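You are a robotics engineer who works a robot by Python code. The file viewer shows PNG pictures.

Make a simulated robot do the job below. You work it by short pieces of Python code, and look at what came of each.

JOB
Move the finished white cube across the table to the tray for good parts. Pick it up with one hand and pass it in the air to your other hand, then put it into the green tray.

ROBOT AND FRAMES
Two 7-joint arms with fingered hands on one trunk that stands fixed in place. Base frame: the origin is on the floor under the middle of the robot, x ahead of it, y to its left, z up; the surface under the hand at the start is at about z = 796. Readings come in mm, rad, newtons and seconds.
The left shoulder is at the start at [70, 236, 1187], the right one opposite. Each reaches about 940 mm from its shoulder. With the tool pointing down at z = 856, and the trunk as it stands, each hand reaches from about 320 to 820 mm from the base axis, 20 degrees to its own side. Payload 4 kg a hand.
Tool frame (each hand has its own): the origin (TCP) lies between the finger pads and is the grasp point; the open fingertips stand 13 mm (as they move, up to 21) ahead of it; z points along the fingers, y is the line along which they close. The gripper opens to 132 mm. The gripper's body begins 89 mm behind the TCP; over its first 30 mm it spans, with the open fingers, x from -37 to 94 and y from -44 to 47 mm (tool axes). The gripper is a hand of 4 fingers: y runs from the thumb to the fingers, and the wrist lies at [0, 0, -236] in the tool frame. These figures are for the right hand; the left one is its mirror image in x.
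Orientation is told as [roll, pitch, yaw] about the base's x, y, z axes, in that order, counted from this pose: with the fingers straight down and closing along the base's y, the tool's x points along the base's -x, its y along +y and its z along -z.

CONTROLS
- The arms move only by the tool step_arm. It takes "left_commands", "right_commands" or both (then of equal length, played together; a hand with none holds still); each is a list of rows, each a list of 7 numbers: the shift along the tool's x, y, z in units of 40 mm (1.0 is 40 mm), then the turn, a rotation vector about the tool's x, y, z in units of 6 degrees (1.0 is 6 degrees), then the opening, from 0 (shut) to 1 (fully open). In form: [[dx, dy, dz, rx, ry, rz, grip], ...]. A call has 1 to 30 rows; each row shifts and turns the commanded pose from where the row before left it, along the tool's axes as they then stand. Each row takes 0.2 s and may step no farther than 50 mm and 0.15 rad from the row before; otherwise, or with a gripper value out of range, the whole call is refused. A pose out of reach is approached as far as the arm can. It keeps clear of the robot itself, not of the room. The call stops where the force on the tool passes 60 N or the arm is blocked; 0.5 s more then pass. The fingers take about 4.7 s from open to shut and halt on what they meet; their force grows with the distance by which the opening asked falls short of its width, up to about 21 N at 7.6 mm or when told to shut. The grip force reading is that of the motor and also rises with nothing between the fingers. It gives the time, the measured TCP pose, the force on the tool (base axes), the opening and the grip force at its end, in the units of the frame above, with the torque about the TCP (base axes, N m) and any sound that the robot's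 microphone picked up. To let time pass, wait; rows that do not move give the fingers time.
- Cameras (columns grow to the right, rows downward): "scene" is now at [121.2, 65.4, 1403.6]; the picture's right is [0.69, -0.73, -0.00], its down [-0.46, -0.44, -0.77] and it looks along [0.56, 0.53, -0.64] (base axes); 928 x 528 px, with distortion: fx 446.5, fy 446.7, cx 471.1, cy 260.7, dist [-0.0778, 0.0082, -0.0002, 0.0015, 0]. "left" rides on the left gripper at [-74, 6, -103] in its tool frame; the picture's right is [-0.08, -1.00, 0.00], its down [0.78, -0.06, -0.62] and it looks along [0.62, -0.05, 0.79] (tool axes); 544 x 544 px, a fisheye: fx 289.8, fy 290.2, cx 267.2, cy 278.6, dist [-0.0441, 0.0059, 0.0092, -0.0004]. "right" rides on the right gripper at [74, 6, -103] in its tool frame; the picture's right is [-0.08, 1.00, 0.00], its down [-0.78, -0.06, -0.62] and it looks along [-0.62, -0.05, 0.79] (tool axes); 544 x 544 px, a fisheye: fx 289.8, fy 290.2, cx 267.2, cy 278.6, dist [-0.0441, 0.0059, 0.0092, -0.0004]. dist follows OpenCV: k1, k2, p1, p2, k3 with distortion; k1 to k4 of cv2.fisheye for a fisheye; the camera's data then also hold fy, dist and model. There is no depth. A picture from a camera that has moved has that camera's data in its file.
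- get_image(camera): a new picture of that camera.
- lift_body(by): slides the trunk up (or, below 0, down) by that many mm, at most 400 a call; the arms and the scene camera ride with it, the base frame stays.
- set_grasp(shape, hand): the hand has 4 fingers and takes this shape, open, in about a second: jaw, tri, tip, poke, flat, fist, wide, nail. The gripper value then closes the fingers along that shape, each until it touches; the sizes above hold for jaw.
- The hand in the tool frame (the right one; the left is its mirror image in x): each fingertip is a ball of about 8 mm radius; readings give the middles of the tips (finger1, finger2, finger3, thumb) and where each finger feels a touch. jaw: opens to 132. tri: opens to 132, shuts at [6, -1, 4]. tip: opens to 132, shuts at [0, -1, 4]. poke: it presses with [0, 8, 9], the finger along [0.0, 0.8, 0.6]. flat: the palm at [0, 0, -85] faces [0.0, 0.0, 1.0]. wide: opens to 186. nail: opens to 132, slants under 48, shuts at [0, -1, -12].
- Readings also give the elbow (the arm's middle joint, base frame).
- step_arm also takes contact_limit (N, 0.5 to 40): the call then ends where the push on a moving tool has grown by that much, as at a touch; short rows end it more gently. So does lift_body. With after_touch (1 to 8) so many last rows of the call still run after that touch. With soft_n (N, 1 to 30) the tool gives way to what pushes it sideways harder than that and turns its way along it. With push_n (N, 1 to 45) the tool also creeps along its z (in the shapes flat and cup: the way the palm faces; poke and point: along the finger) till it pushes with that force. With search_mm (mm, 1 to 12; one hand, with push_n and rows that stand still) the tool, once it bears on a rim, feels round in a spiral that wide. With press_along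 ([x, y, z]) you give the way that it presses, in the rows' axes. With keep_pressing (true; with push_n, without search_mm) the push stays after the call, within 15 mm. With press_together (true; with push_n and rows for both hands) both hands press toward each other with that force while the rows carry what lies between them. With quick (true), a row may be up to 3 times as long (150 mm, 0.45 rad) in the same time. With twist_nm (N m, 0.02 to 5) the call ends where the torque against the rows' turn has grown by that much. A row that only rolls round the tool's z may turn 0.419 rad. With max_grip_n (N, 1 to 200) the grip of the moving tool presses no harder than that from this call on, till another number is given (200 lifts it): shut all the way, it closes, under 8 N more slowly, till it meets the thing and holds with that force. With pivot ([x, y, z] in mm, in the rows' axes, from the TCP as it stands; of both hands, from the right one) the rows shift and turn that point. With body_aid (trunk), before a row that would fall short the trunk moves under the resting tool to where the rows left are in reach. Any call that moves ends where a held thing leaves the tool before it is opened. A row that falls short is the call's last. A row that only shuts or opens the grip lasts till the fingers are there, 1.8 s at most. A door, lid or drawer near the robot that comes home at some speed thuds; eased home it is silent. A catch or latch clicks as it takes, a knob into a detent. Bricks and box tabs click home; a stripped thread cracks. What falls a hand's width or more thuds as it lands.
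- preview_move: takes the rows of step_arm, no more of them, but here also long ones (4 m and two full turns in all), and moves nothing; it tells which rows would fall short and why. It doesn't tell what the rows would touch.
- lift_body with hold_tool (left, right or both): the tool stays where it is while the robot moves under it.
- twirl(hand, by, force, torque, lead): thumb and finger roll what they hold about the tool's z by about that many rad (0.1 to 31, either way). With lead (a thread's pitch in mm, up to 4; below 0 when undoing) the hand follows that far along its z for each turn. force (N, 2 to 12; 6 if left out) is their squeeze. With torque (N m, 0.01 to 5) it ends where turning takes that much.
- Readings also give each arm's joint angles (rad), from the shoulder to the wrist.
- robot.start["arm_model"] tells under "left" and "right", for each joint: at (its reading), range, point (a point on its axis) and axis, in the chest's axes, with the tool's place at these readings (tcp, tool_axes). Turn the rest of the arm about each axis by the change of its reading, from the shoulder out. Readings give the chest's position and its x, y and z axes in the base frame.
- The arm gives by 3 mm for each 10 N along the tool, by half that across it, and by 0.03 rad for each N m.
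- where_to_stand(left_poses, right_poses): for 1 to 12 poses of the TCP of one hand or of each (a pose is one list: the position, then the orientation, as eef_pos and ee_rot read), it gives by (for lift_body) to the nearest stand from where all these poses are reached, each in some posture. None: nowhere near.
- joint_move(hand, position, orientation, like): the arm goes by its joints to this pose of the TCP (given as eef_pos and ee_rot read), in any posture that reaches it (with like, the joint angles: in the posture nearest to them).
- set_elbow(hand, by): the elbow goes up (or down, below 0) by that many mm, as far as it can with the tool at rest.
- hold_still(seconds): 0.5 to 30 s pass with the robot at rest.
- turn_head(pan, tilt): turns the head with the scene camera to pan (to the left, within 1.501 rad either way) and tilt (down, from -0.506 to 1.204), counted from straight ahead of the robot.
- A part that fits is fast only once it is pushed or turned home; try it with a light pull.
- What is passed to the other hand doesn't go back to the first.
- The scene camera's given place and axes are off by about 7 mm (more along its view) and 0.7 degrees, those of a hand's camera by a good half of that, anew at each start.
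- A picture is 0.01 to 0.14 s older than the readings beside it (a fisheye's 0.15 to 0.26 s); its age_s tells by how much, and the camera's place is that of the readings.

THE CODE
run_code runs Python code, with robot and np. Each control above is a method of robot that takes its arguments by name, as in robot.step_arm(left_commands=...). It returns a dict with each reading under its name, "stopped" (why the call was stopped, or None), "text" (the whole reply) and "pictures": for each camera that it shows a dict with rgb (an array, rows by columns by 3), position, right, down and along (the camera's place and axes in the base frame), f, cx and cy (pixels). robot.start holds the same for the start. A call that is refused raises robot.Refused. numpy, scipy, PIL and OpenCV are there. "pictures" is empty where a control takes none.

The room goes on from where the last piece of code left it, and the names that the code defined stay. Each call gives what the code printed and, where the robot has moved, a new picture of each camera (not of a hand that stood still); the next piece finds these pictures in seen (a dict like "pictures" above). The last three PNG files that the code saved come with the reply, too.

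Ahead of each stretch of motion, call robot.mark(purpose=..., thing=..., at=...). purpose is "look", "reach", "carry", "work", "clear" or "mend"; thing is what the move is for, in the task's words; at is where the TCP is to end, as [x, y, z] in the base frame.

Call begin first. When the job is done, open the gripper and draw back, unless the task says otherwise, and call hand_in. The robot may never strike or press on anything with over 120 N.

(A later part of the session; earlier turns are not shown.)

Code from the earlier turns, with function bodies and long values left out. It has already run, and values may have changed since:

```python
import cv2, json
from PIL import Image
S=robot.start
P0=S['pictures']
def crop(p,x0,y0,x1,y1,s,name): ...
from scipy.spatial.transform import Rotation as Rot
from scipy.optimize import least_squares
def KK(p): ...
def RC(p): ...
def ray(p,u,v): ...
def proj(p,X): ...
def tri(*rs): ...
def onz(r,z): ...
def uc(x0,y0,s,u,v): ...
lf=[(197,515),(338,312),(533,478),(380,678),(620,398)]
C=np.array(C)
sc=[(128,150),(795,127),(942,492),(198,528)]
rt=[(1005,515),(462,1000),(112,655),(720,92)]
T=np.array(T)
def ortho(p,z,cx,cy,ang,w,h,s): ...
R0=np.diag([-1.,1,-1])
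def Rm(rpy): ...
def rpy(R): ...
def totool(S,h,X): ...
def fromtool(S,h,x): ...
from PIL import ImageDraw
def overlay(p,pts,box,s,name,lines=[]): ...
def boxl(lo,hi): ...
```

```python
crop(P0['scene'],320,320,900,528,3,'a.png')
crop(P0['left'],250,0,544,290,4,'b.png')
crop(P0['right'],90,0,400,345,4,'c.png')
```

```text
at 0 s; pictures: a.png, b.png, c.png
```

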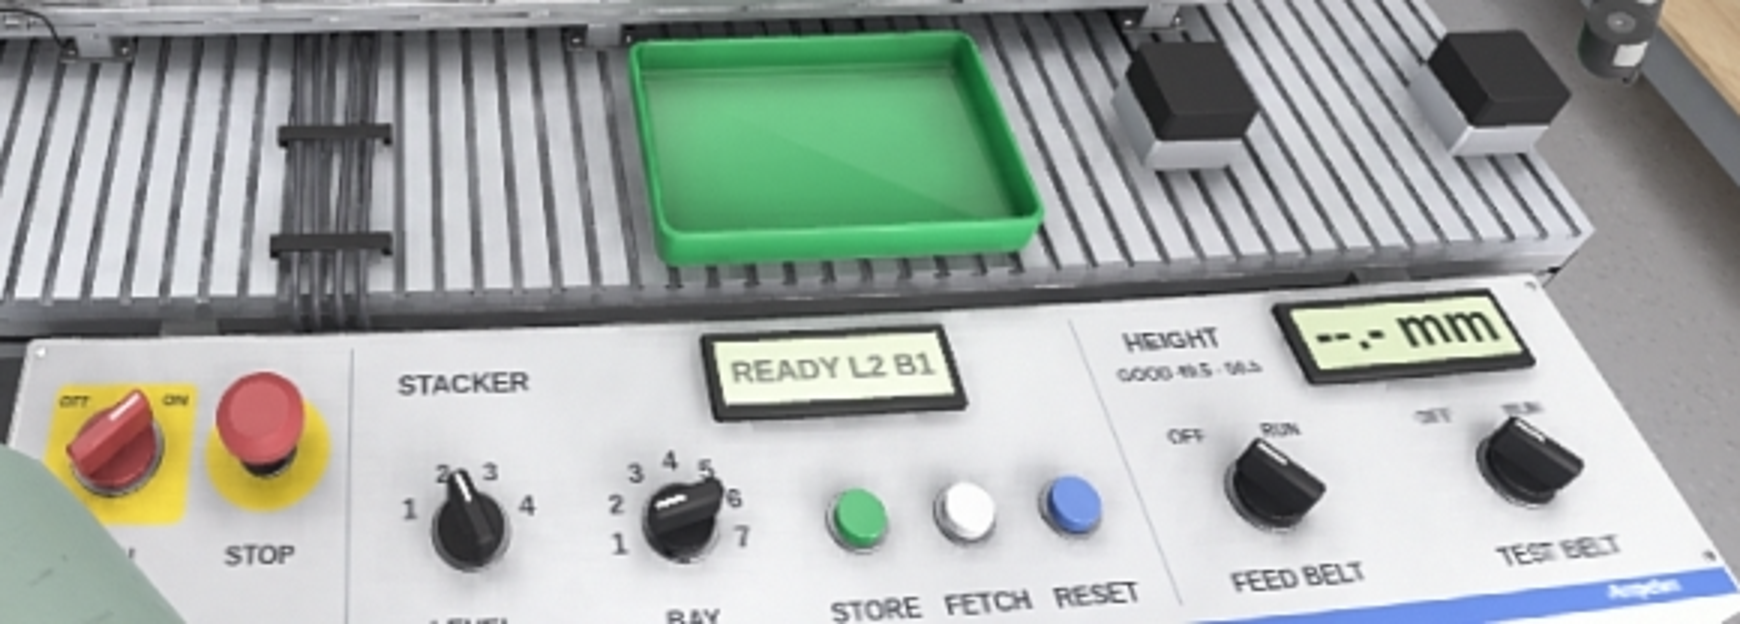

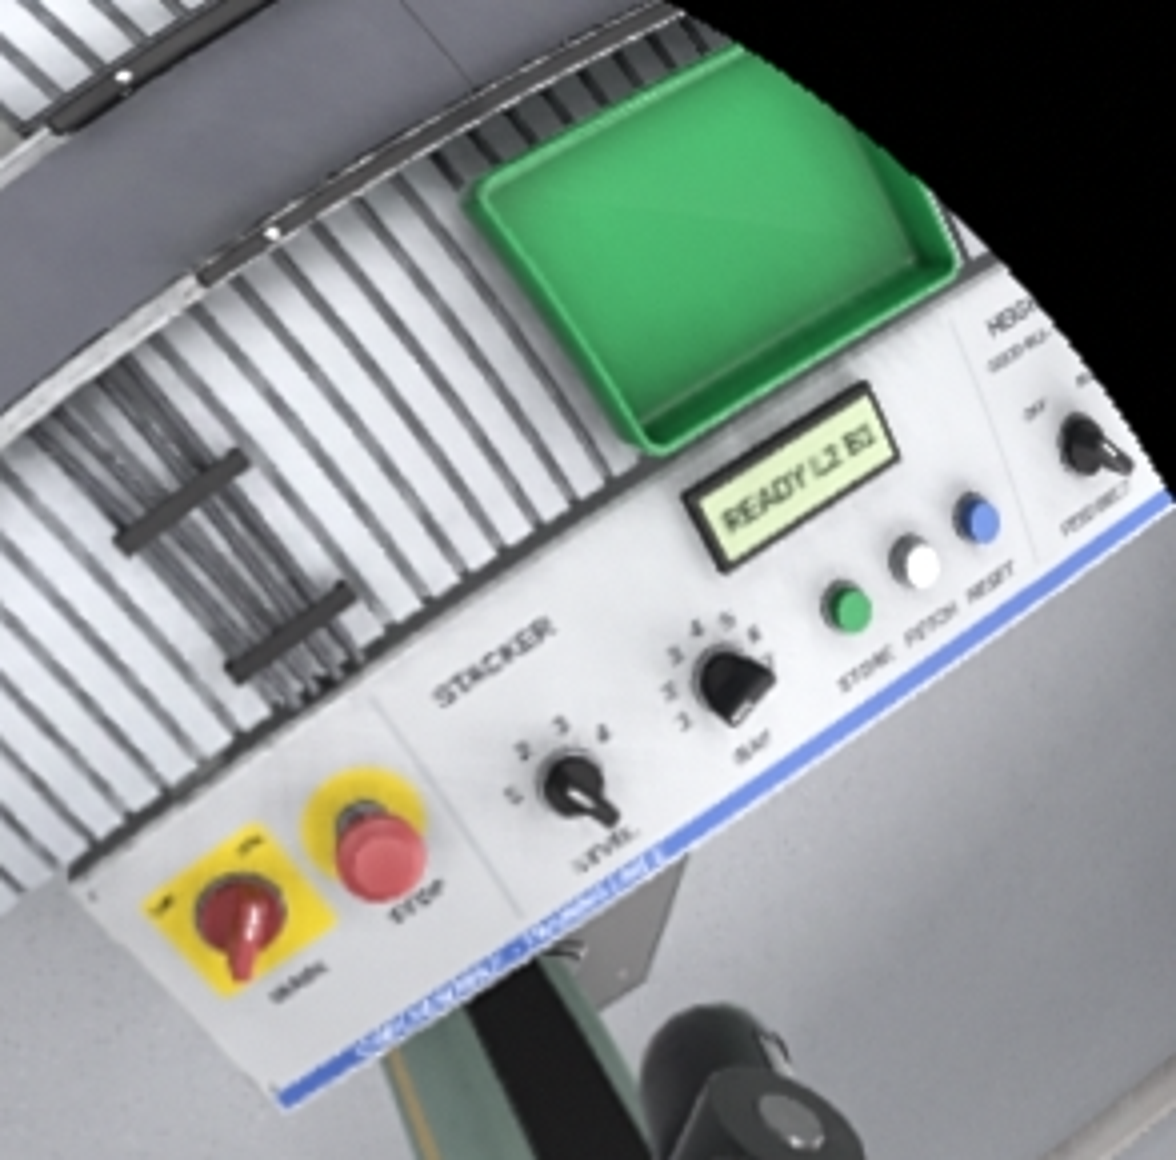

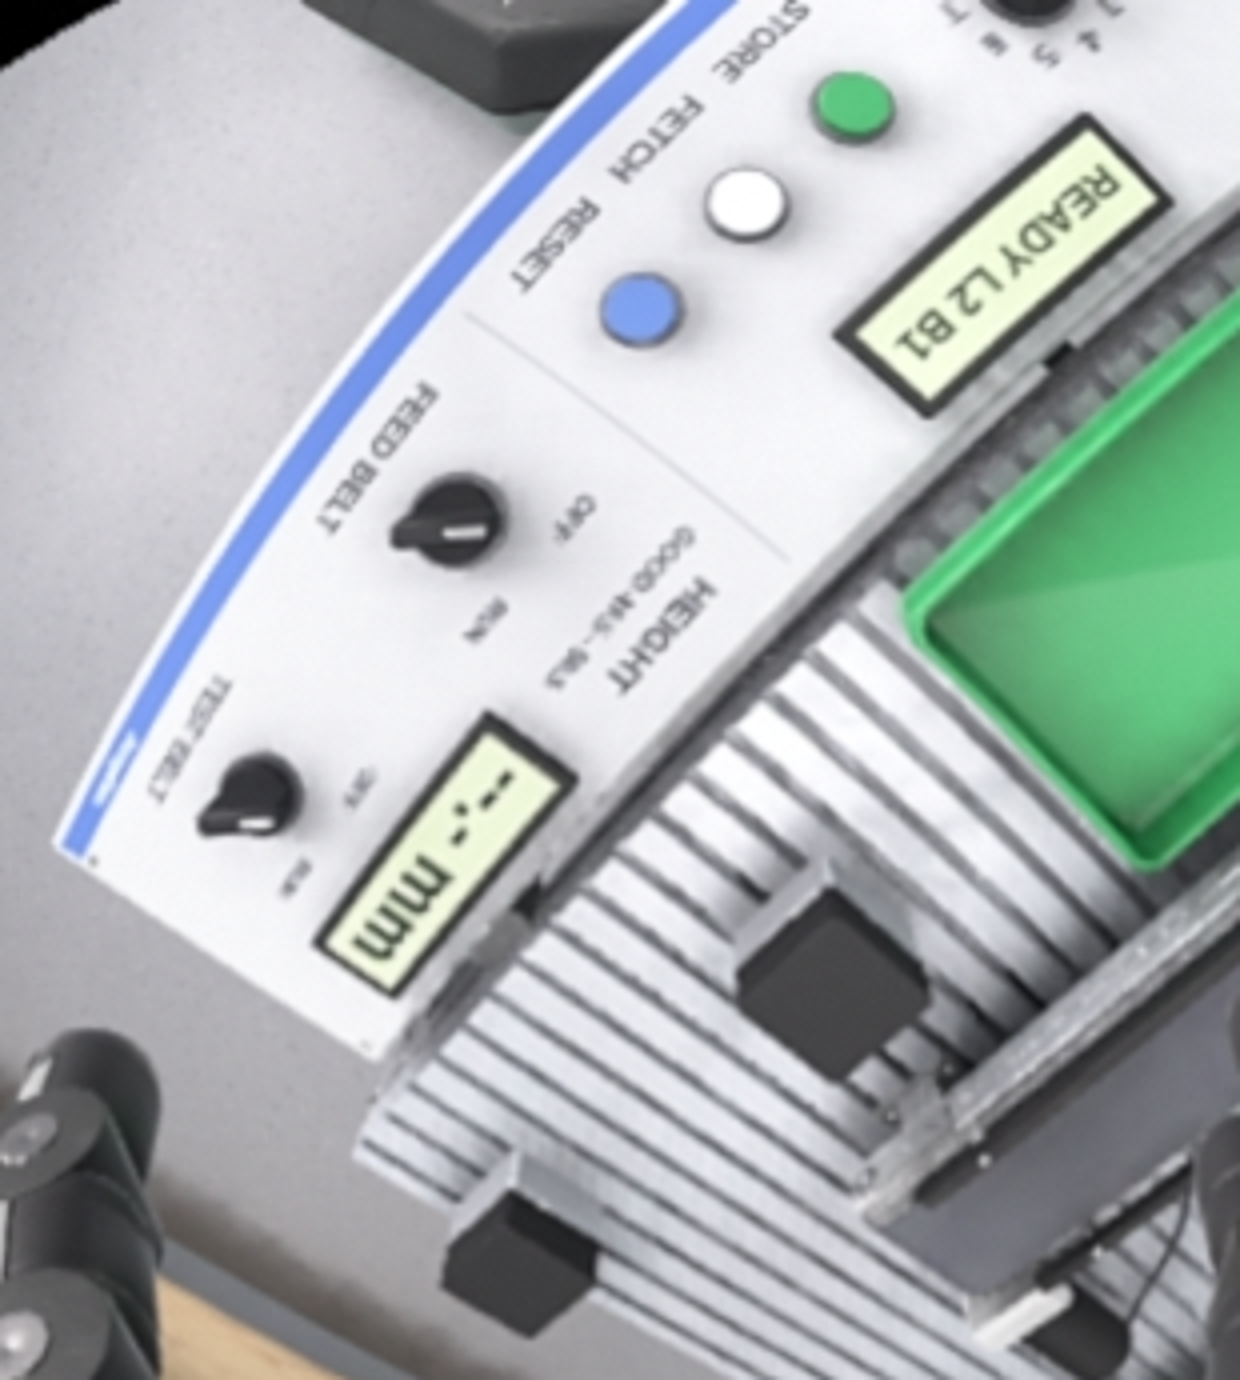

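```python
s_=lambda u,v:('s0',uc(320,320,3,u,v)); l_=lambda u,v:('l0',uc(250,0,4,u,v)); r_=lambda u,v:('r0',uc(90,0,4,u,v))
PIC={'s0':('scene',P0['scene']),'l0':('left',P0['left']),'r0':('right',P0['right'])}
OBS={
'green':[s_(861,515),l_(851,610),r_(854,102)],
'white':[s_(968,509),l_(921,567),r_(747,202)],
'blue':[s_(1075,502),l_(981,521),r_(639,307)],
'stop':[s_(259,412),l_(382,860)],
'd1tl':[s_(714,342),l_(695,497),r_(1154,197)],
'd1tr':[s_(936,333),l_(862,392),r_(927,399)],
'd1br':[s_(955,397),l_(892,455),r_(851,335)],
'd1bl':[s_(725,407),l_(729,560),r_(1083,128)],
'd2tl':[s_(1287,310),r_(561,778)],
'd2tr':[s_(1487,297),r_(389,984)],
'd2br':[s_(1521,357),r_(329,942)],
'd2bl':[s_(1317,371),r_(491,730)],
'screwTL':[s_(41,353),l_(92,895)],
'screwTR':[s_(1531,286),r_(366,1046)],
'screwBR':[s_(1709,556),r_(94,861)],
'clip1':[s_(335,133),l_(182,502)],
'clip2':[s_(331,241),l_(291,632)],
'trayBL':[('s0',uc(510,310,6,128,152)),l_(482,192),('r0',uc(300,50,6,1003,515))],
'trayBR':[('s0',uc(510,310,6,795,129)),('r0',uc(300,50,6,462,998))],
'trayFR':[('s0',uc(510,310,6,938,490)),l_(955,266),('r0',uc(300,50,6,118,650))],
'trayFL':[('s0',uc(510,310,6,198,524)),l_(655,449),('r0',uc(300,50,6,720,94))],
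'tablecorner':[s_(1592,230),r_(352,1156)],
}
for i,(a,b) in enumerate(zip([(318,258),(532,250),(497,408),(268,412),(545,566)],[(197,515),(338,312),(533,478),(380,678),(620,398)])):
    OBS['c%d'%i]=[('s0',uc(260,240,8,*a)),('l0',uc(90,120,8,*b))]
OBS['cap']=[('s0',uc(260,240,8,642,65)),('l0',uc(0,0,4,380,455))]
KN=[('s0',uc(300,0,5,165,760),fromtool(S,'left',[23,74,5]),1.0),('s0',uc(300,0,5,240,730),fromtool(S,'left',[0,74,5]),1.0),('s0',uc(300,0,5,314,702),fromtool(S,'left',[-23,74,5]),1.0),
('s0',uc(300,0,5,645,928),fromtool(S,'left',[0,-76,4]),2.0),
('s0',uc(680,110,4,112,692),fromtool(S,'right',[23,74,5]),1.0),('s0',uc(680,110,4,705,910),fromtool(S,'right',[0,-76,4]),1.5),
('r0',uc(0,0,2,843,428),fromtool(S,'right',[23,74,5]),2.5),('r0',uc(0,0,2,227,548),fromtool(S,'right',[0,-76,4]),2.5)]
CAMS=['scene','left','right']
def corr(p,c):
    q=dict(p);R=RC(p);U,_,Vt=np.linalg.svd(R);R=U@Vt
    q['position']=np.array(p['position'])+R@c[:3];R2=R@Rot.from_rotvec(c[3:]).as_matrix()
    q['right'],q['down'],q['along']=R2.T;return q
def ba(extra=None):
    names=list(OBS)
    X0=np.array([tri(*[ray(PIC[k][1],*uv) for k,uv in OBS[n]])[0] for n in names])
    def res(x):
        cs={c:x[6*i:6*i+6] for i,c in enumerate(CAMS)};X=x[18:].reshape(-1,3)
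        Q={k:corr(p,cs[c]) for k,(c,p) in PIC.items()};r=[]
        for n,Xn in zip(names,X):
            for k,uv in OBS[n]: r+=list((proj(Q[k],Xn)[0]-uv)/0.5)
        for k,uv,Xk,sg in KN: r+=list((proj(Q[k],Xk)[0]-uv)/sg)
        for c,f in zip(CAMS,[1,.55,.55]): r+=list(cs[c]/(f*np.array([4,4,7,.008,.008,.008])))
        if extra: r+=extra(dict(zip(names,X)))
        return np.array(r)
    o=least_squares(res,np.r_[np.zeros(18),X0.ravel()],x_scale='jac',loss='soft_l1')
    return {c:o.x[6*i:6*i+6] for i,c in enumerate(CAMS)},dict(zip(names,o.x[18:].reshape(-1,3))),o
CAL,PT,o=ba()
for c in CAMS: print(c,CAL[c][:3],np.degrees(CAL[c][3:]))
for n in PT: print(n,PT[n])
print(np.sqrt(np.mean(o.fun**2)),o.fun[-34:])
print(np.mean([PT['c%d'%i] for i in range(4)],0),np.mean([PT['tray'+i] for i in ['BL','BR','FR','FL']],0))
```

```text
scene [  3.609   0.167 -11.146] [-0.067  0.367  0.185]
left [-0.903 -0.09  12.881] [-0.06  -0.135  0.331]
right [1.339 0.173 1.328] [-0.043  0.659 -0.138]
green [427.9    95.532 797.042]
white [462.862  59.978 797.621]
blue [498.32   24.186 796.561]
stop [270.182 318.893 824.425]
d1tl [455.476 194.548 793.495]
d1tr [534.577 114.317 792.965]
d1br [510.944  90.41  792.998]
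d1bl [431.375 170.736 793.752]
d2tl [661.466 -17.622 801.102]
d2tr [740.123 -98.079 800.88 ]
d2br [ 724.148 -123.271  790.505]
d2bl [643.046 -41.641 793.646]
screwTL [223.757 437.772 788.408]
screwTR [ 775.59  -118.915  789.654]
screwBR [ 673.44  -220.407  788.731]
clip1 [410.046 418.704 807.157]
clip2 [361.084 369.651 807.454]
trayBL [557.735 324.742 828.907]
trayBR [691.106 186.501 832.672]
trayFR [607.523 103.086 829.041]
trayFL [471.835 238.247 828.31 ]
tablecorner [ 824.174 -135.014  802.664]
c0 [339.919 673.456 903.865]
c1 [375.025 641.23  902.605]
c2 [342.491 607.618 899.714]
c3 [306.628 639.962 902.722]
c4 [342.439 606.678 853.065]
cap [445.77  711.99  876.231]
0.6091381187475011 [ 0.047  0.068  0.212  0.074 -0.047 -0.041 -0.899 -0.571 -0.117  0.297  0.13  -0.065 -0.22  -0.432  0.568  0.538  0.902  0.042 -1.592 -0.146  0.8    0.403
 -0.411 -0.041  3.346 -0.236 -0.534  1.313  0.608  0.079  0.345 -0.169  2.614 -0.547]
[341.016 640.567 902.226] [582.05  213.144 829.732]
at 0 s; pictures: none, as the robot has not moved
```

```python
tipsR=np.array([[23,74,5],[0,74,5],[-23,74,5],[0,-76,4.]]);tipsL=tipsR*[-1,1,1]
overlay(P0['left'],fromtool(S,'left',tipsL),(0,160,180,340),5,'a.png')
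overlay(P0['left'],fromtool(S,'left',tipsL),(360,220,540,400),5,'b.png')
print((proj(P0['left'],fromtool(S,'left',tipsL))),(proj(P0['right'],fromtool(S,'right',tipsR))))
im=Image.new('RGB',(1800,900))
overlay(P0['right'],fromtool(S,'right',tipsR),(20,220,200,400),5,'c.png');im.paste(Image.open('c.png'),(0,0))
overlay(P0['right'],fromtool(S,'right',tipsR),(340,160,520,340),5,'c.png');im.paste(Image.open('c.png'),(900,0));im.save('c.png')
```

```text
[[108.338 211.473]
 [117.264 253.514]
 [126.657 289.245]
 [415.311 274.074]] [[424.435 213.339]
 [415.801 254.975]
 [406.704 290.362]
 [120.923 275.75 ]]
at 0 s; pictures: a.png, b.png, c.png
```

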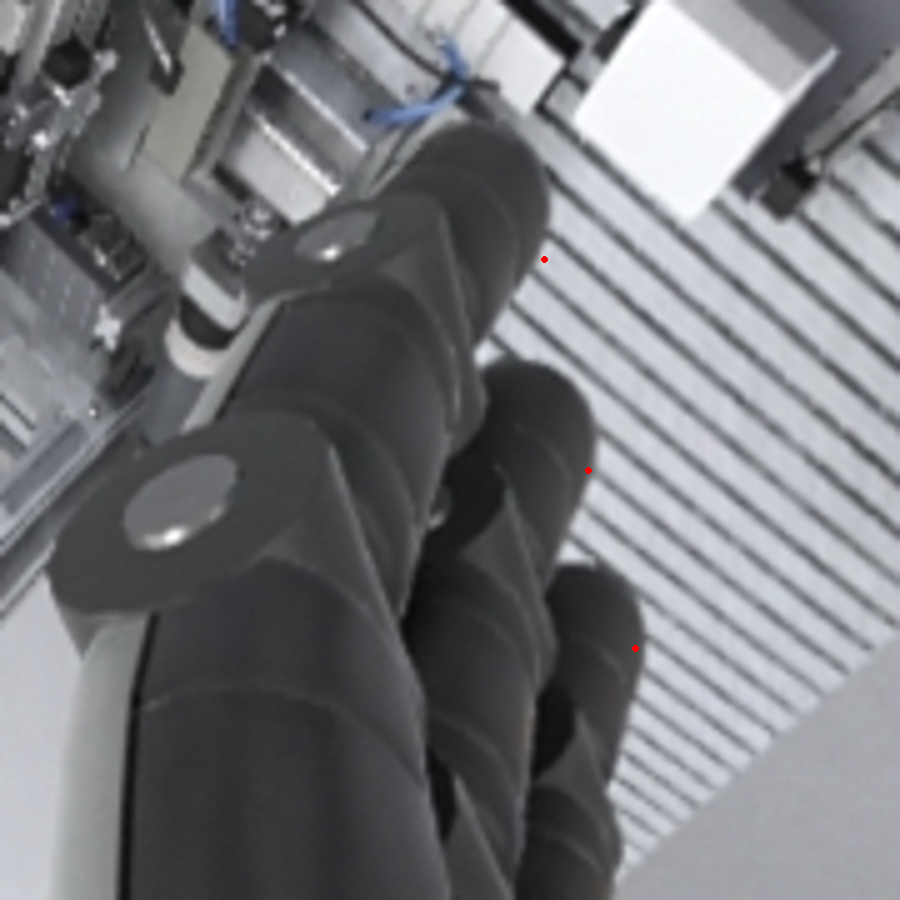

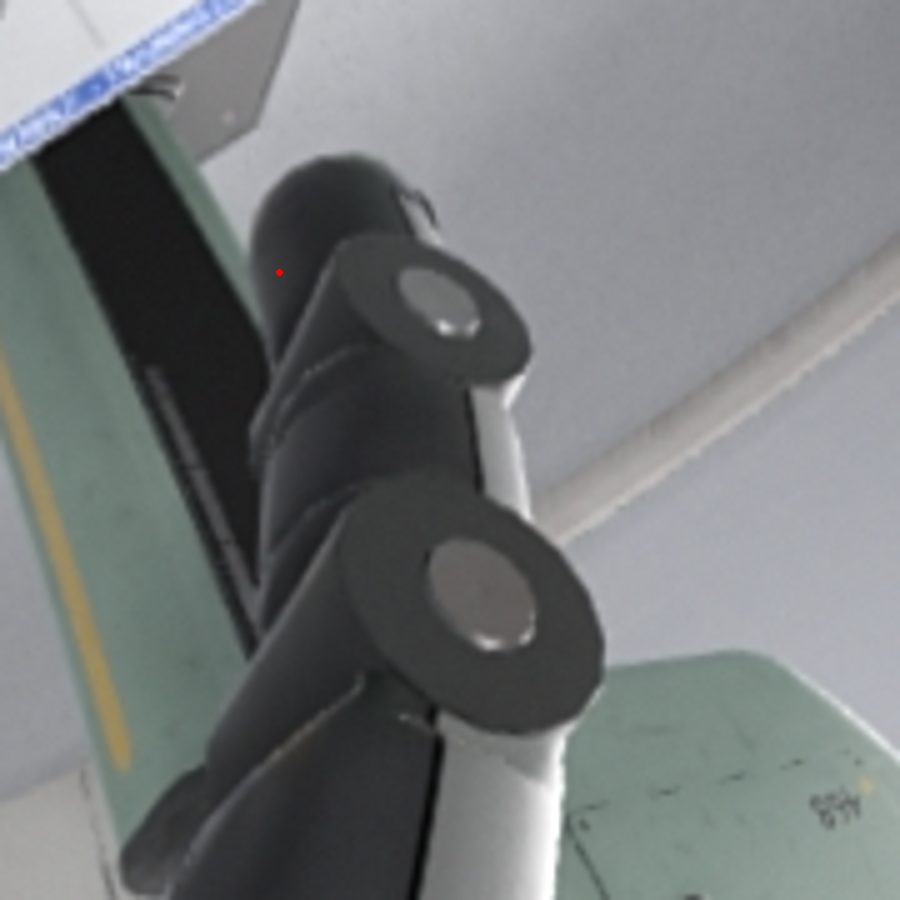

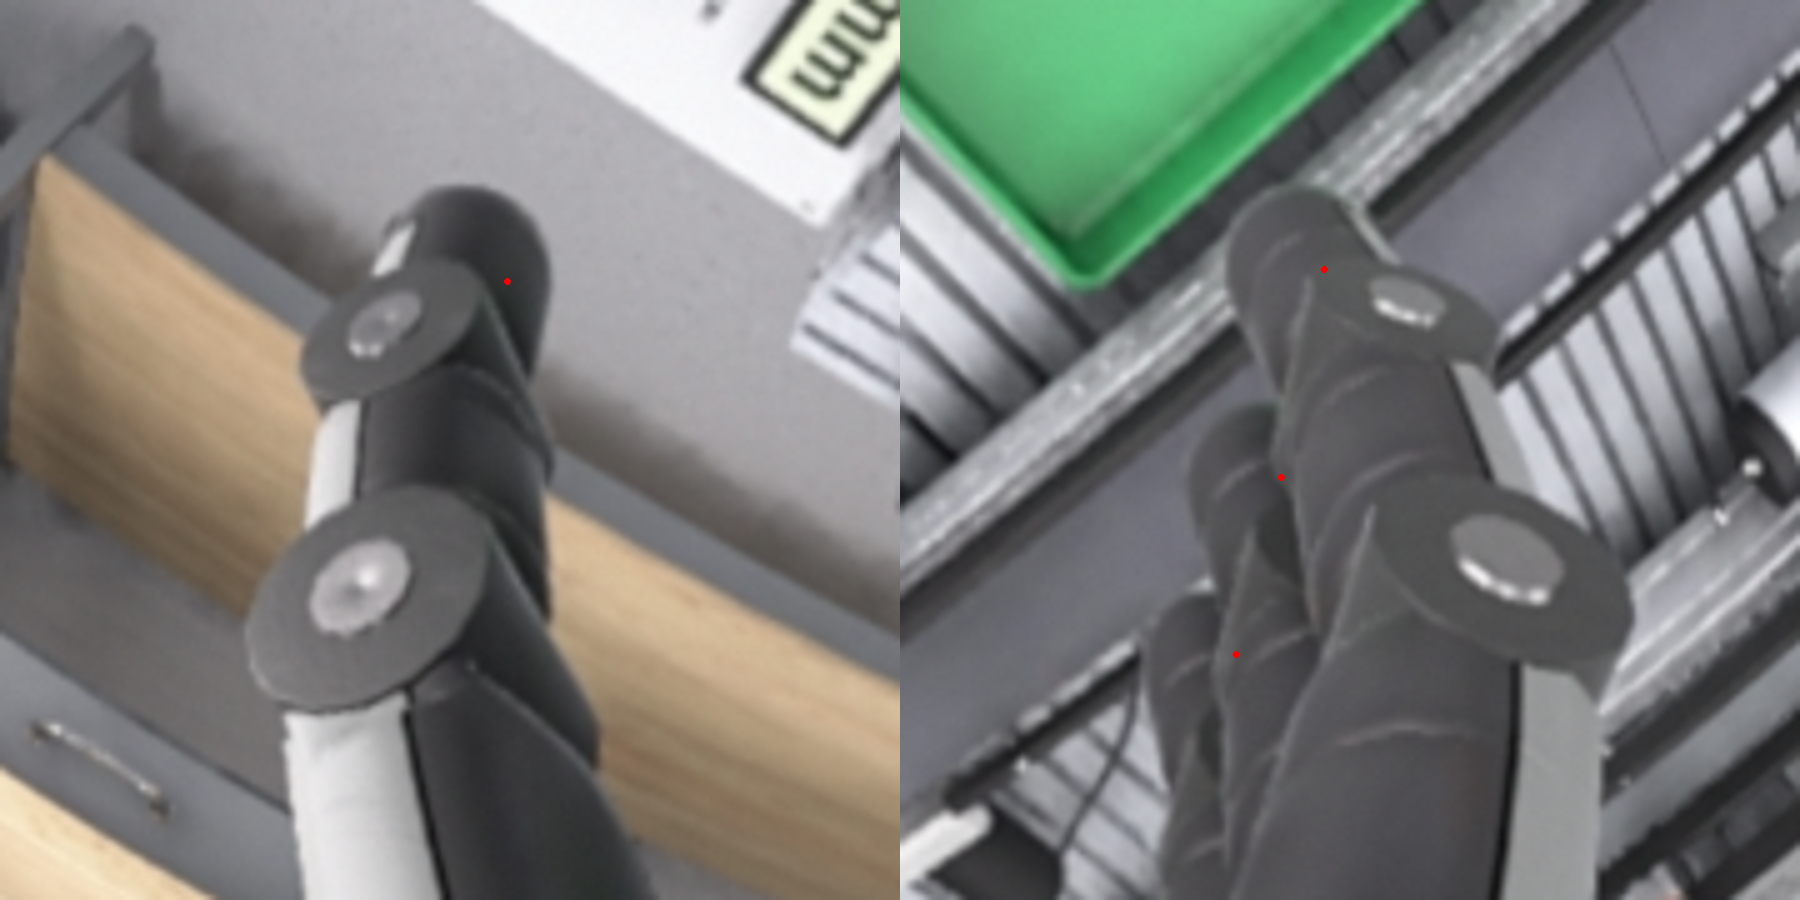

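```python
KN=KN[:6]
tl=fromtool(S,'left',tipsL);tr=fromtool(S,'right',tipsR)
for uv,X in zip([uc(0,160,5,480,192),uc(0,160,5,535,421),uc(0,160,5,591,616),uc(360,220,5,337,240)],tl): KN.append(('l0',uv,X,1.2))
for uv,X in zip([uc(340,160,5,394,255),uc(340,160,5,348,463),uc(340,160,5,300,645),uc(20,220,5,468,267)],tr): KN.append(('r0',uv,X,1.2))
def ba(extra=None):
    names=list(OBS)
    X0=np.array([tri(*[ray(PIC[k][1],*uv) for k,uv in OBS[n]])[0] for n in names])
    def res(x):
        cs={c:x[6*i:6*i+6] for i,c in enumerate(CAMS)};X=x[18:].reshape(-1,3)
        Q={k:corr(p,cs[c]) for k,(c,p) in PIC.items()};r=[]
        for n,Xn in zip(names,X):
            for k,uv in OBS[n]: r+=list((proj(Q[k],Xn)[0]-uv)/0.5)
        for k,uv,Xk,sg in KN: r+=list((proj(Q[k],Xk)[0]-uv)/sg)
        for c,f in zip(CAMS,[1,.55,.55]): r+=list(cs[c]/(f*np.array([4,4,7,.008,.008,.008])))
        if extra: r+=extra(dict(zip(names,X)))
        return np.array(r)
    o=least_squares(res,np.r_[np.zeros(18),X0.ravel()],x_scale='jac')
    return {c:o.x[6*i:6*i+6] for i,c in enumerate(CAMS)},dict(zip(names,o.x[18:].reshape(-1,3))),o
def ex(P):
    r=[]
    for g,sg in [(['green','white','blue'],.3),(['d1tl','d1tr','d1br','d1bl','d2tl','d2tr','d2br','d2bl'],.3),(['screwTL','screwTR','screwBR'],.3),(['trayBL','trayBR','trayFR','trayFL'],.5),(['c0','c1','c2','c3'],.3),(['clip1','clip2'],.5)]:
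        z=np.array([P[n][2] for n in g]);r+=list((z-z.mean())/sg)
    r.append((P['tablecorner'][2]-796)/3)
    return r
CAL,PT,o=ba(ex)
for c in CAMS: print(c,CAL[c][:3],np.degrees(CAL[c][3:]))
for n in PT: print(n,PT[n])
print(np.sqrt(np.mean(o.fun**2)),o.fun[-71:])
print(np.mean([PT['c%d'%i] for i in range(4)],0),np.mean([PT['tray'+i] for i in ['BL','BR','FR','FL']],0))
Q0={c:corr(P0[c],CAL[c]) for c in CAMS}
def onx(S,h,r,x):
    o,d=r;o=totool(S,h,o);d=Rm(S[h+'_ee_rot']).T@d;return o+d*(x-o[0])/d[0]
for n,a,b in [('f pip',(225,585),(461,271)),('f dip',(140,655),(441.3,220)),('t 1',(728,755),(91.5,336.7)),('t 2',(720,870),(96.5,284))]:
    X,e=tri(ray(Q0['scene'],*uc(680,110,4,*a)),ray(Q0['right'],*b));print(n,totool(S,'right',X),e,onx(S,'right',ray(Q0['right'],*b),33 if n[0]=='f' else 12))
```

```text
scene [  5.44   -0.829 -12.652] [-0.118  0.151  0.187]
left [ 0.146  3.387 12.029] [ 0.044 -0.198  0.167]
right [2.391 1.634 0.686] [ 0.154  0.659 -0.333]
green [427.106  95.486 798.492]
white [462.241  59.975 798.532]
blue [497.58   24.407 798.445]
stop [268.891 318.365 826.116]
d1tl [454.089 194.471 795.152]
d1tr [533.456 114.51  795.084]
d1br [510.012  90.58  795.077]
d1bl [430.432 170.67  795.137]
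d2tl [664.779 -17.869 795.213]
d2tr [744.638 -99.024 795.181]
d2br [ 721.17  -121.185  795.065]
d2bl [642.336 -40.96  795.103]
screwTL [222.102 437.47  789.661]
screwTR [ 775.776 -118.102  789.642]
screwBR [ 673.376 -219.621  789.633]
clip1 [408.527 418.529 808.769]
clip2 [359.668 369.369 808.823]
trayBL [556.539 324.686 830.388]
trayBR [692.016 188.069 830.522]
trayFR [606.86  103.361 830.418]
trayFL [470.761 238.083 830.29 ]
tablecorner [ 828.349 -135.519  798.467]
c0 [337.664 674.646 904.126]
c1 [372.918 641.586 904.061]
c2 [340.648 606.269 903.931]
c3 [304.624 640.054 904.096]
c4 [340.455 606.752 854.667]
cap [443.87  713.227 877.201]
0.7074464085347748 [ 0.729  0.853  0.85   0.84   0.554  0.704 -0.827 -0.19  -0.319  0.75  -0.046  0.313  0.411  0.706 -0.441  0.897 -0.798  1.001  0.518 -0.988 -0.385  0.24
  0.155  0.739  0.648  0.336  0.252 -0.404  1.36  -0.207 -1.807 -0.258  0.33   0.409  0.066  1.54   3.124  0.176 -0.786  0.664  1.087  0.743  0.178  0.611
  2.616 -1.321  0.007  0.141 -0.149  0.086 -0.141 -0.164  0.034  0.287  0.182 -0.204 -0.079  0.052 -0.012 -0.04  -0.032  0.234  0.027 -0.229  0.241  0.025
 -0.409  0.143 -0.054  0.054  0.822]
[338.964 640.639 904.053] [581.544 213.55  830.404]
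f pip [ 32.112  58.882 -50.271] [1.1, 1.1] [ 33.     57.682 -52.899]
f dip [ 30.854  70.891 -18.045] [0.8, 0.8] [ 33.     67.837 -23.492]
t 1 [  9.763 -57.673 -47.799] [0.7, 0.7] [ 12.    -55.197 -50.602]
t 2 [  9.302 -71.342 -16.57 ] [0.7, 0.7] [ 12.    -67.98  -21.075]
at 0 s; pictures: none, as the robot has not moved
```

```python
def chain(w,thumb):
    # finger joints (y,z) for an opening w, from measured open pose
    t=np.clip((w-50)/82,-0.6,1)
    a=np.array([[25,-90],[45,-42],[43,-9],[33,12.]]);b=np.array([[25,-90],[58,-50],[70,-19],[74,5.]])
    c=a+(b-a)*t
    if thumb: c[3]+=[2,-1]; c[:,0]*=-1
    return c
def spheres(w,sg):
    P=[]
    for x,th in [(23,0),(0,0),(-23,0),(0,1)]:
        c=chain(w,th);rr=[13,12.5,11.5,10] if th else [11,11,9.5,8]
        for i in range(3):
            for t in np.linspace(0,1,6):
                q=c[i]*(1-t)+c[i+1]*t;P.append([x,q[0],q[1],rr[i]*(1-t)+rr[i+1]*t,1 if th else 0])
    for x in np.linspace(-29,29,6):
        for y in np.linspace(-36,39,7):
            for z in [-95,-110,-125]: P.append([x,y,z,9,2])
    for x in [50,62,72,84]:
        for y in [1,11]:
            for z in ([-108,-120] if x>65 else [-120]): P.append([x,y,z,10,3])
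    for z in [-165,-190,-215]: P.append([0,0,z,40,4])
    P.append([0,0,-240,55,4])
    P=np.array(P,float);P[:,0]*=sg;return P
def place(P,R,p): Q=P.copy();Q[:,:3]=P[:,:3]@R.T+p;return Q
from scipy.spatial.distance import cdist
NM=['fing','thumb','palm','cam','wrist']
def clear(A,B):
    D=cdist(A[:,:3],B[:,:3])-A[:,3:4]-B[:,3][None];i,j=np.unravel_index(D.argmin(),D.shape)
    return round(D[i,j],1),NM[int(A[i,4])],NM[int(B[j,4])]
Rz=lambda a:Rot.from_euler('z',a,degrees=True).as_matrix();Ry=lambda a:Rot.from_euler('y',a,degrees=True).as_matrix();Rx=lambda a:Rot.from_euler('x',a,degrees=True).as_matrix()
# cube frame: x = left's horizontal approach, z up
def gl(al,up,dB=0,dC=5):
    R=Ry(-al)@R0
    if not up: R=R@Rz(180)
    return R,np.array([dB,0,dC])-R[:,2]*12
def gr(be,dC=8,dA=0):
    R=Rx(be)@Rz(-90)@R0   # y -> +x : thumb towards the left palm
    return R,np.array([0,dA,dC])-R[:,2]*12
for up in [1,0]:
  for al in [45,55,60,65,70,80,90]:
    print(up,al,[(be,)+clear(place(spheres(50,-1),*gl(al,up,-4,5)),place(spheres(74,1),*gr(be,9))) for be in [-30,-20,-10,0,10,20,30]])
```

```text
1 45 [(-30, np.float64(-23.0), 'fing', 'thumb'), (-20, np.float64(-13.4), 'fing', 'thumb'), (-10, np.float64(-11.3), 'cam', 'palm'), (0, np.float64(-11.6), 'cam', 'palm'), (10, np.float64(-11.9), 'cam', 'palm'), (20, np.float64(-5.8), 'thumb', 'thumb'), (30, np.float64(-13.9), 'thumb', 'thumb')]
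1 55 [(-30, np.float64(-15.6), 'fing', 'thumb'), (-20, np.float64(-6.8), 'fing', 'thumb'), (-10, np.float64(0.1), 'cam', 'palm'), (0, np.float64(0.0), 'cam', 'palm'), (10, np.float64(0.6), 'cam', 'palm'), (20, np.float64(1.3), 'thumb', 'thumb'), (30, np.float64(-5.3), 'thumb', 'thumb')]
1 60 [(-30, np.float64(-11.6), 'fing', 'thumb'), (-20, np.float64(-4.4), 'fing', 'thumb'), (-10, np.float64(4.4), 'fing', 'thumb'), (0, np.float64(12.0), 'cam', 'palm'), (10, np.float64(10.8), 'thumb', 'thumb'), (20, np.float64(4.7), 'thumb', 'thumb'), (30, np.float64(-1.1), 'thumb', 'thumb')]
1 65 [(-30, np.float64(-9.4), 'fing', 'thumb'), (-20, np.float64(-1.6), 'fing', 'thumb'), (-10, np.float64(7.2), 'fing', 'thumb'), (0, np.float64(15.4), 'fing', 'thumb'), (10, np.float64(13.1), 'thumb', 'thumb'), (20, np.float64(8.0), 'thumb', 'thumb'), (30, np.float64(2.4), 'thumb', 'thumb')]
1 70 [(-30, np.float64(-6.1), 'fing', 'thumb'), (-20, np.float64(2.4), 'fing', 'thumb'), (-10, np.float64(9.7), 'fing', 'thumb'), (0, np.float64(16.9), 'fing', 'thumb'), (10, np.float64(15.3), 'thumb', 'thumb'), (20, np.float64(10.8), 'thumb', 'thumb'), (30, np.float64(5.5), 'thumb', 'thumb')]
1 80 [(-30, np.float64(1.5), 'fing', 'thumb'), (-20, np.float64(8.1), 'fing', 'thumb'), (-10, np.float64(14.5), 'fing', 'thumb'), (0, np.float64(20.1), 'fing', 'thumb'), (10, np.float64(19.1), 'thumb', 'thumb'), (20, np.float64(15.4), 'thumb', 'thumb'), (30, np.float64(11.6), 'thumb', 'thumb')]
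1 90 [(-30, np.float64(6.6), 'fing', 'thumb'), (-20, np.float64(13.0), 'fing', 'thumb'), (-10, np.float64(18.2), 'fing', 'thumb'), (0, np.float64(22.0), 'fing', 'thumb'), (10, np.float64(22.1), 'thumb', 'thumb'), (20, np.float64(20.3), 'thumb', 'thumb'), (30, np.float64(17.1), 'thumb', 'thumb')]
0 45 [(-30, np.float64(-13.9), 'thumb', 'thumb'), (-20, np.float64(-5.8), 'thumb', 'thumb'), (-10, np.float64(1.7), 'thumb', 'thumb'), (0, np.float64(4.3), 'palm', 'thumb'), (10, np.float64(-2.3), 'fing', 'thumb'), (20, np.float64(-13.4), 'fing', 'thumb'), (30, np.float64(-23.0), 'fing', 'thumb')]
0 55 [(-30, np.float64(-5.3), 'thumb', 'thumb'), (-20, np.float64(1.3), 'thumb', 'thumb'), (-10, np.float64(8.3), 'thumb', 'thumb'), (0, np.float64(11.4), 'fing', 'thumb'), (10, np.float64(2.6), 'fing', 'thumb'), (20, np.float64(-6.8), 'fing', 'thumb'), (30, np.float64(-15.6), 'fing', 'thumb')]
0 60 [(-30, np.float64(-1.1), 'thumb', 'thumb'), (-20, np.float64(4.7), 'thumb', 'thumb'), (-10, np.float64(10.8), 'thumb', 'thumb'), (0, np.float64(12.9), 'fing', 'thumb'), (10, np.float64(4.4), 'fing', 'thumb'), (20, np.float64(-4.4), 'fing', 'thumb'), (30, np.float64(-11.6), 'fing', 'thumb')]
0 65 [(-30, np.float64(2.4), 'thumb', 'thumb'), (-20, np.float64(8.0), 'thumb', 'thumb'), (-10, np.float64(13.1), 'thumb', 'thumb'), (0, np.float64(15.4), 'fing', 'thumb'), (10, np.float64(7.2), 'fing', 'thumb'), (20, np.float64(-1.6), 'fing', 'thumb'), (30, np.float64(-9.4), 'fing', 'thumb')]
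0 70 [(-30, np.float64(5.5), 'thumb', 'thumb'), (-20, np.float64(10.8), 'thumb', 'thumb'), (-10, np.float64(15.3), 'thumb', 'thumb'), (0, np.float64(16.9), 'fing', 'thumb'), (10, np.float64(9.7), 'fing', 'thumb'), (20, np.float64(2.4), 'fing', 'thumb'), (30, np.float64(-6.1), 'fing', 'thumb')]
0 80 [(-30, np.float64(11.6), 'thumb', 'thumb'), (-20, np.float64(15.4), 'thumb', 'thumb'), (-10, np.float64(19.1), 'thumb', 'thumb'), (0, np.float64(20.1), 'fing', 'thumb'), (10, np.float64(14.5), 'fing', 'thumb'), (20, np.float64(8.1), 'fing', 'thumb'), (30, np.float64(1.5), 'fing', 'thumb')]
0 90 [(-30, np.float64(17.1), 'thumb', 'thumb'), (-20, np.float64(20.3), 'thumb', 'thumb'), (-10, np.float64(22.1), 'thumb', 'thumb'), (0, np.float64(22.0), 'fing', 'thumb'), (10, np.float64(18.2), 'fing', 'thumb'), (20, np.float64(13.0), 'fing', 'thumb'), (30, np.float64(6.6), 'fing', 'thumb')]
at 0 s; pictures: none, as the robot has not moved
```

```python
AM=S['arm_model'];CP=np.array(S['chest position']);CA=np.array(S['chest axes']).T
def fk(h,q,dz=0,pts=False):
    m=AM[h];R=np.eye(3);t=np.zeros(3);PP=[]
    for i in range(7):
        a=np.array(m['axis'][i]);p=np.array(m['point'][i]);PP.append(R@p+t)
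        Ri=Rot.from_rotvec(a/np.linalg.norm(a)*(q[i]-m['at'][i])).as_matrix()
        t=t+R@(p-Ri@p);R=R@Ri
    P=CA@(R@np.array(m['tcp'])+t)+CP+[0,0,dz];RR=CA@R@np.array(m['tool_axes']).T
    if pts: return np.array(PP)@CA.T+CP+[0,0,dz]
    return P,RR
def ik(h,p,R,q0,dz=0,w=0.01):
    lo,hi=np.array(AM[h]['range']).T
    def f(q):
        P,RR=fk(h,q,dz);return np.r_[(P-p)/100,Rot.from_matrix(RR@R.T).as_rotvec()*2,w*(q-q0)]
    o=least_squares(f,np.clip(q0,lo+1e-3,hi-1e-3),bounds=(lo,hi),max_nfev=60)
    return o.x,np.linalg.norm(o.fun[:6])
print(fk('left',S['left_joint angles']))
CUBE=np.array([339,641,877.]);PSI=47.3
Rg,pg=gl(62,1,-3,5);RG=Rz(PSI)@Rg;PG=CUBE+Rz(PSI)@pg
print(PG,rpy(RG))
rng=np.random.default_rng(0)
def fam(h,p,R,dz=0,n=25):
    lo,hi=np.array(AM[h]['range']).T;out=[]
    for k in range(n):
        q,e=ik(h,p,R,rng.uniform(lo,hi),dz,0.003)
        if e<0.01: out.append((fk(h,q,dz,True)[3],q,np.minimum(q-lo,hi-q).min()))
    for e,q,m in sorted(out,key=lambda a:a[0][2]): print(e.round(),q.round(2),round(m,2))
fam('left',PG,RG,0,40)
print('tray')
for yw in [-45,-90]:
    print(yw);fam('right',np.array([580,212,845.]),Rz(yw)@R0)
```

```text
(array([ 395.271,  458.302, 1170.877]), array([[-1.   , -0.001,  0.002],
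       [-0.001,  1.   ,  0.001],
       [-0.002,  0.001, -1.   ]]))
[329.78  631.009 887.634] [-0.    -1.082  0.826]
[ 44. 212. 841.] [-0.1  -0.15  1.29  2.34 -0.8  -0.95  2.09] 0.18
[ 96. 197. 842.] [ 0.06 -0.2   1.42  2.33 -0.93 -0.98  2.01] 0.18
[-61. 268. 866.] [-0.43  0.02  1.04  2.34 -0.53 -0.9   2.27] 0.17
[-80. 283. 877.] [-0.5   0.06  1.    2.35 -0.47 -0.9   2.31] 0.17
[300. 208. 927.] [ 0.76 -0.16  2.02  2.3  -1.47 -1.13  1.7 ] 0.0
[-157.  383.  968.] [-0.87  0.38  0.8   2.35 -0.11 -0.87  2.54] 0.16
[-168.  439. 1034.] [-1.08  0.57  0.74  2.35  0.08 -0.87  2.66] 0.08
[-167.  442. 1037.] [ 2.05  2.57 -2.4   2.35  0.09 -0.87  2.67] 0.0
[ 398.  277. 1077.] [ 1.27  0.03  1.84  2.3   1.47 -1.47 -1.44] 0.0
[ 404.  276. 1097.] [ 1.33  0.03  1.88  2.31  1.31 -1.46 -1.36] 0.16
[ 410.  273. 1122.] [ 1.41  0.02  1.95  2.32  1.08 -1.44 -1.22] 0.19
[-129.  519. 1152.] [ 1.64  2.25 -2.37  2.35  0.42 -0.89  2.88] 0.12
[ 416.  269. 1158.] [ 1.53  0.02  2.07  2.34  0.65 -1.43 -0.95] 0.17
[ 416.  269. 1161.] [ 1.54  0.02  2.08  2.34  0.61 -1.43 -0.92] 0.17
[ 416.  269. 1166.] [ 1.55  0.02  2.1   2.34  0.53 -1.42 -0.87] 0.17
[-110.  534. 1178.] [ 1.5   2.17 -2.33  2.35  0.5  -0.9   2.93] 0.07
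[-103.  538. 1186.] [ 1.46  2.15 -2.31  2.34  0.53 -0.9   2.95] 0.05
[ -79.  549. 1211.] [ 1.29  2.08 -2.23  2.34  0.61 -0.91  3.  ] 0.0
[ 401.  341. 1212.] [ 1.72  0.26  2.57  2.33 -1.   -1.44  0.11] 0.0
[ 253.  513. 1290.] [ 2.17  0.85  2.22  2.3   1.47 -1.13 -2.77] 0.0
[  88.  565. 1299.] [-0.09  1.99 -1.32  2.33  1.04 -1.   -3.  ] 0.0
[  88.  565. 1299.] [-0.09  1.99 -1.32  2.33  1.04 -1.   -3.  ] 0.0
[  88.  565. 1299.] [-0.09  1.99 -1.32  2.33  1.04 -1.   -3.  ] 0.0
[ 139.  556. 1306.] [ 2.71  1.09  2.02  2.32  1.16 -1.04 -2.93] 0.07
[ 162.  550. 1307.] [ 2.58  1.05  2.08  2.32  1.22 -1.05 -2.9 ] 0.11
tray
-45
-90
at 0 s; pictures: none, as the robot has not moved
```

```python
for h in ['left','right']:
    P=np.array(AM[h]['point']);print(np.linalg.norm(np.diff(P,axis=0),axis=1))
for pos in [[580,212,845],[570,200,845],[595,175,845],[560,190,845]]:
    for yw in [-45,-90,-135]:
        r=robot.where_to_stand(right_poses=[pos+[0,0,np.radians(yw)]]);print(pos,yw,r['text'] if isinstance(r,dict) else r)
print(robot.where_to_stand(left_poses=[list(PG)+list(rpy(RG))]))
for dz in [0,-50,-100,-150,-200]:
    print(dz,[ (q.round(2),round(e,3)) for q,e in [ik('right',np.array([580,212,845.]),Rz(-45)@R0,np.array(S['right_joint angles']),dz,0.003)]])
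```

```text
[ 73.2   104.276 245.136 281.853  78.51   55.001]
[ 73.3   104.228 245.148 281.947  78.524  55.001]
[580, 212, 845] -45 by: None
[580, 212, 845] -90 by: None
[580, 212, 845] -135 by: None
[570, 200, 845] -45 by: None
[570, 200, 845] -90 by: None
[570, 200, 845] -135 by: None
[595, 175, 845] -45 by: None
[595, 175, 845] -90 by: None
[595, 175, 845] -135 by: None
[560, 190, 845] -45 by: None
[560, 190, 845] -90 by: None
[560, 190, 845] -135 by: None
{'stopped': None, 'text': 'by: 0.0', 'by': 0.0, 'pictures': {}}
0 [(array([ 1.63, -0.4 , -1.87,  0.74, -1.24,  0.25,  1.99]), np.float64(0.357))]
-50 [(array([ 1.77, -0.4 , -1.94,  0.81, -1.21,  0.41,  2.07]), np.float64(0.346))]
-100 [(array([ 1.92, -0.4 , -2.03,  0.87, -1.14,  0.59,  2.16]), np.float64(0.347))]
-150 [(array([ 2.08, -0.4 , -2.14,  0.93, -1.  ,  0.78,  2.29]), np.float64(0.358))]
-200 [(array([ 2.23, -0.4 , -2.25,  0.98, -0.8 ,  0.96,  2.45]), np.float64(0.375))]
at 0 s; pictures: scene
```

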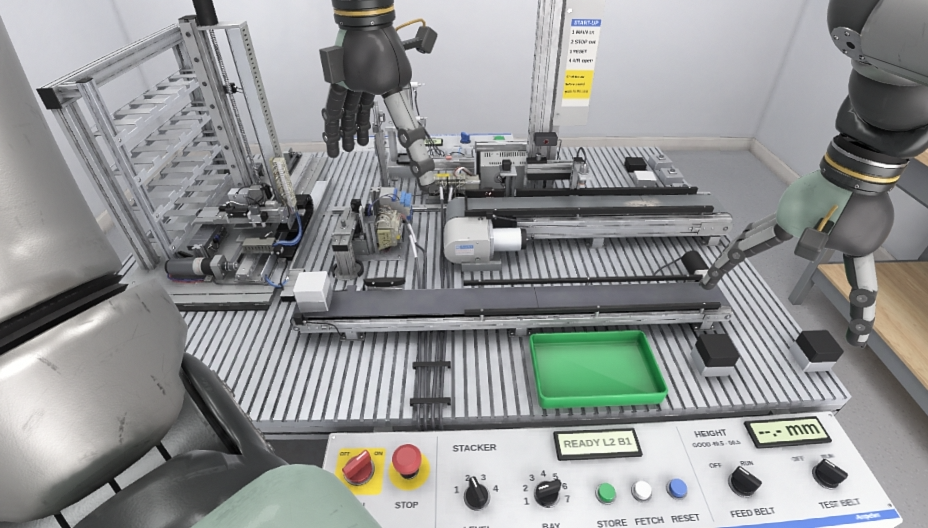

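```python
TC=np.array([581.5,213.5,0]);TU=np.array([.703,-.711,0]);TV=np.array([.711,.703,0])
qr0=np.array(S['right_joint angles'])
for du,dv in [(0,0),(25,-8),(40,-10)]:
  for psi in [-10,0,20,45]:
    out=[]
    for be in [5,10,15,20]:
        R,p=gr(be,8);c=TC+du*TU+dv*TV+[0,0,824]
        q,e=ik('right',c+Rz(psi)@p,Rz(psi)@R,np.array([1.6,-.2,-1.8,.8,-1.1,.3,2.4]),0,0.003)
        out.append(f"b{be} e{e:.2f} {q.round(2)}")
    print(du,dv,psi,' | '.join(out))
```

```text
0 0 -10 b5 e0.23 [ 1.65 -0.4  -1.95  0.75 -1.15  0.35  2.99] | b10 e0.09 [ 1.65 -0.4  -1.98  0.74 -1.1   0.4   3.  ] | b15 e0.00 [ 1.55 -0.35 -1.73  0.68 -1.21  0.19  2.83] | b20 e0.00 [ 1.49 -0.23 -1.62  0.86 -1.17  0.07  2.84]
0 0 0 b5 e0.24 [ 1.66 -0.4  -1.99  0.76 -1.12  0.39  2.84] | b10 e0.11 [ 1.69 -0.4  -2.09  0.77 -1.    0.52  2.92] | b15 e0.00 [ 1.58 -0.4  -1.85  0.61 -1.17  0.37  2.67] | b20 e0.00 [ 1.53 -0.27 -1.72  0.76 -1.14  0.24  2.66]
0 0 20 b5 e0.27 [ 1.68 -0.4  -2.04  0.77 -1.07  0.47  2.53] | b10 e0.18 [ 1.72 -0.4  -2.18  0.79 -0.9   0.64  2.65] | b15 e0.08 [ 1.74 -0.4  -2.29  0.79 -0.72  0.76  2.75] | b20 e0.00 [ 1.66 -0.4  -2.2   0.65 -0.85  0.79  2.58]
0 0 45 b5 e0.33 [ 1.7  -0.4  -2.08  0.78 -1.04  0.52  2.12] | b10 e0.29 [ 1.75 -0.4  -2.25  0.81 -0.82  0.73  2.27] | b15 e0.25 [ 1.76 -0.4  -2.38  0.79 -0.6   0.88  2.42] | b20 e0.20 [ 1.74 -0.4  -2.49  0.75 -0.37  1.    2.57]
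25 -8 -10 b5 e0.16 [ 1.68 -0.4  -2.06  0.74 -1.11  0.46  3.  ] | b10 e0.02 [ 1.67 -0.4  -2.08  0.71 -1.06  0.5   3.  ] | b15 e0.00 [ 1.53 -0.29 -1.68  0.72 -1.23  0.15  2.78] | b20 e0.00 [ 1.47 -0.17 -1.56  0.87 -1.2   0.02  2.77]
25 -8 0 b5 e0.17 [ 1.71 -0.4  -2.12  0.76 -1.05  0.52  2.88] | b10 e0.04 [ 1.73 -0.4  -2.21  0.77 -0.92  0.63  2.96] | b15 e0.00 [ 1.57 -0.34 -1.8   0.63 -1.2   0.32  2.61] | b20 e0.00 [ 1.54 -0.22 -1.72  0.8  -1.14  0.25  2.64]
25 -8 20 b5 e0.21 [ 1.72 -0.4  -2.17  0.77 -1.    0.59  2.57] | b10 e0.11 [ 1.75 -0.4  -2.3   0.79 -0.81  0.74  2.69] | b15 e0.01 [ 1.76 -0.4  -2.4   0.77 -0.63  0.85  2.8 ] | b20 e0.00 [ 1.61 -0.38 -2.09  0.55 -1.03  0.73  2.37]
25 -8 45 b5 e0.27 [ 1.74 -0.4  -2.2   0.78 -0.96  0.64  2.16] | b10 e0.23 [ 1.77 -0.4  -2.36  0.8  -0.73  0.82  2.32] | b15 e0.18 [ 1.77 -0.4  -2.48  0.77 -0.5   0.96  2.47] | b20 e0.13 [ 1.72 -0.4  -2.57  0.69 -0.31  1.08  2.6 ]
40 -10 -10 b5 e0.14 [ 1.69 -0.4  -2.11  0.72 -1.08  0.51  3.  ] | b10 e0.00 [ 1.68 -0.4  -2.13  0.69 -1.04  0.56  3.  ] | b15 e0.00 [ 1.53 -0.27 -1.68  0.71 -1.24  0.15  2.75] | b20 e0.00 [ 1.47 -0.15 -1.57  0.86 -1.2   0.05  2.75]
40 -10 0 b5 e0.15 [ 1.73 -0.4  -2.2   0.76 -0.99  0.59  2.91] | b10 e0.02 [ 1.74 -0.4  -2.28  0.77 -0.86  0.69  2.99] | b15 e0.00 [ 1.57 -0.32 -1.81  0.62 -1.2   0.34  2.59] | b20 e0.00 [ 1.54 -0.2  -1.72  0.78 -1.14  0.27  2.62]
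40 -10 20 b5 e0.19 [ 1.74 -0.4  -2.24  0.77 -0.94  0.65  2.6 ] | b10 e0.09 [ 1.76 -0.4  -2.36  0.78 -0.75  0.79  2.72] | b15 e0.00 [ 1.71 -0.4  -2.34  0.68 -0.78  0.86  2.65] | b20 e0.00 [ 1.61 -0.37 -2.12  0.54 -1.01  0.77  2.36]
40 -10 45 b5 e0.24 [ 1.75 -0.4  -2.28  0.78 -0.9   0.7   2.19] | b10 e0.20 [ 1.77 -0.4  -2.42  0.78 -0.67  0.87  2.35] | b15 e0.16 [ 1.76 -0.4  -2.55  0.74 -0.42  1.01  2.52] | b20 e0.11 [ 1.7  -0.4  -2.57  0.64 -0.37  1.11  2.52]
at 0 s; pictures: none, as the robot has not moved
```

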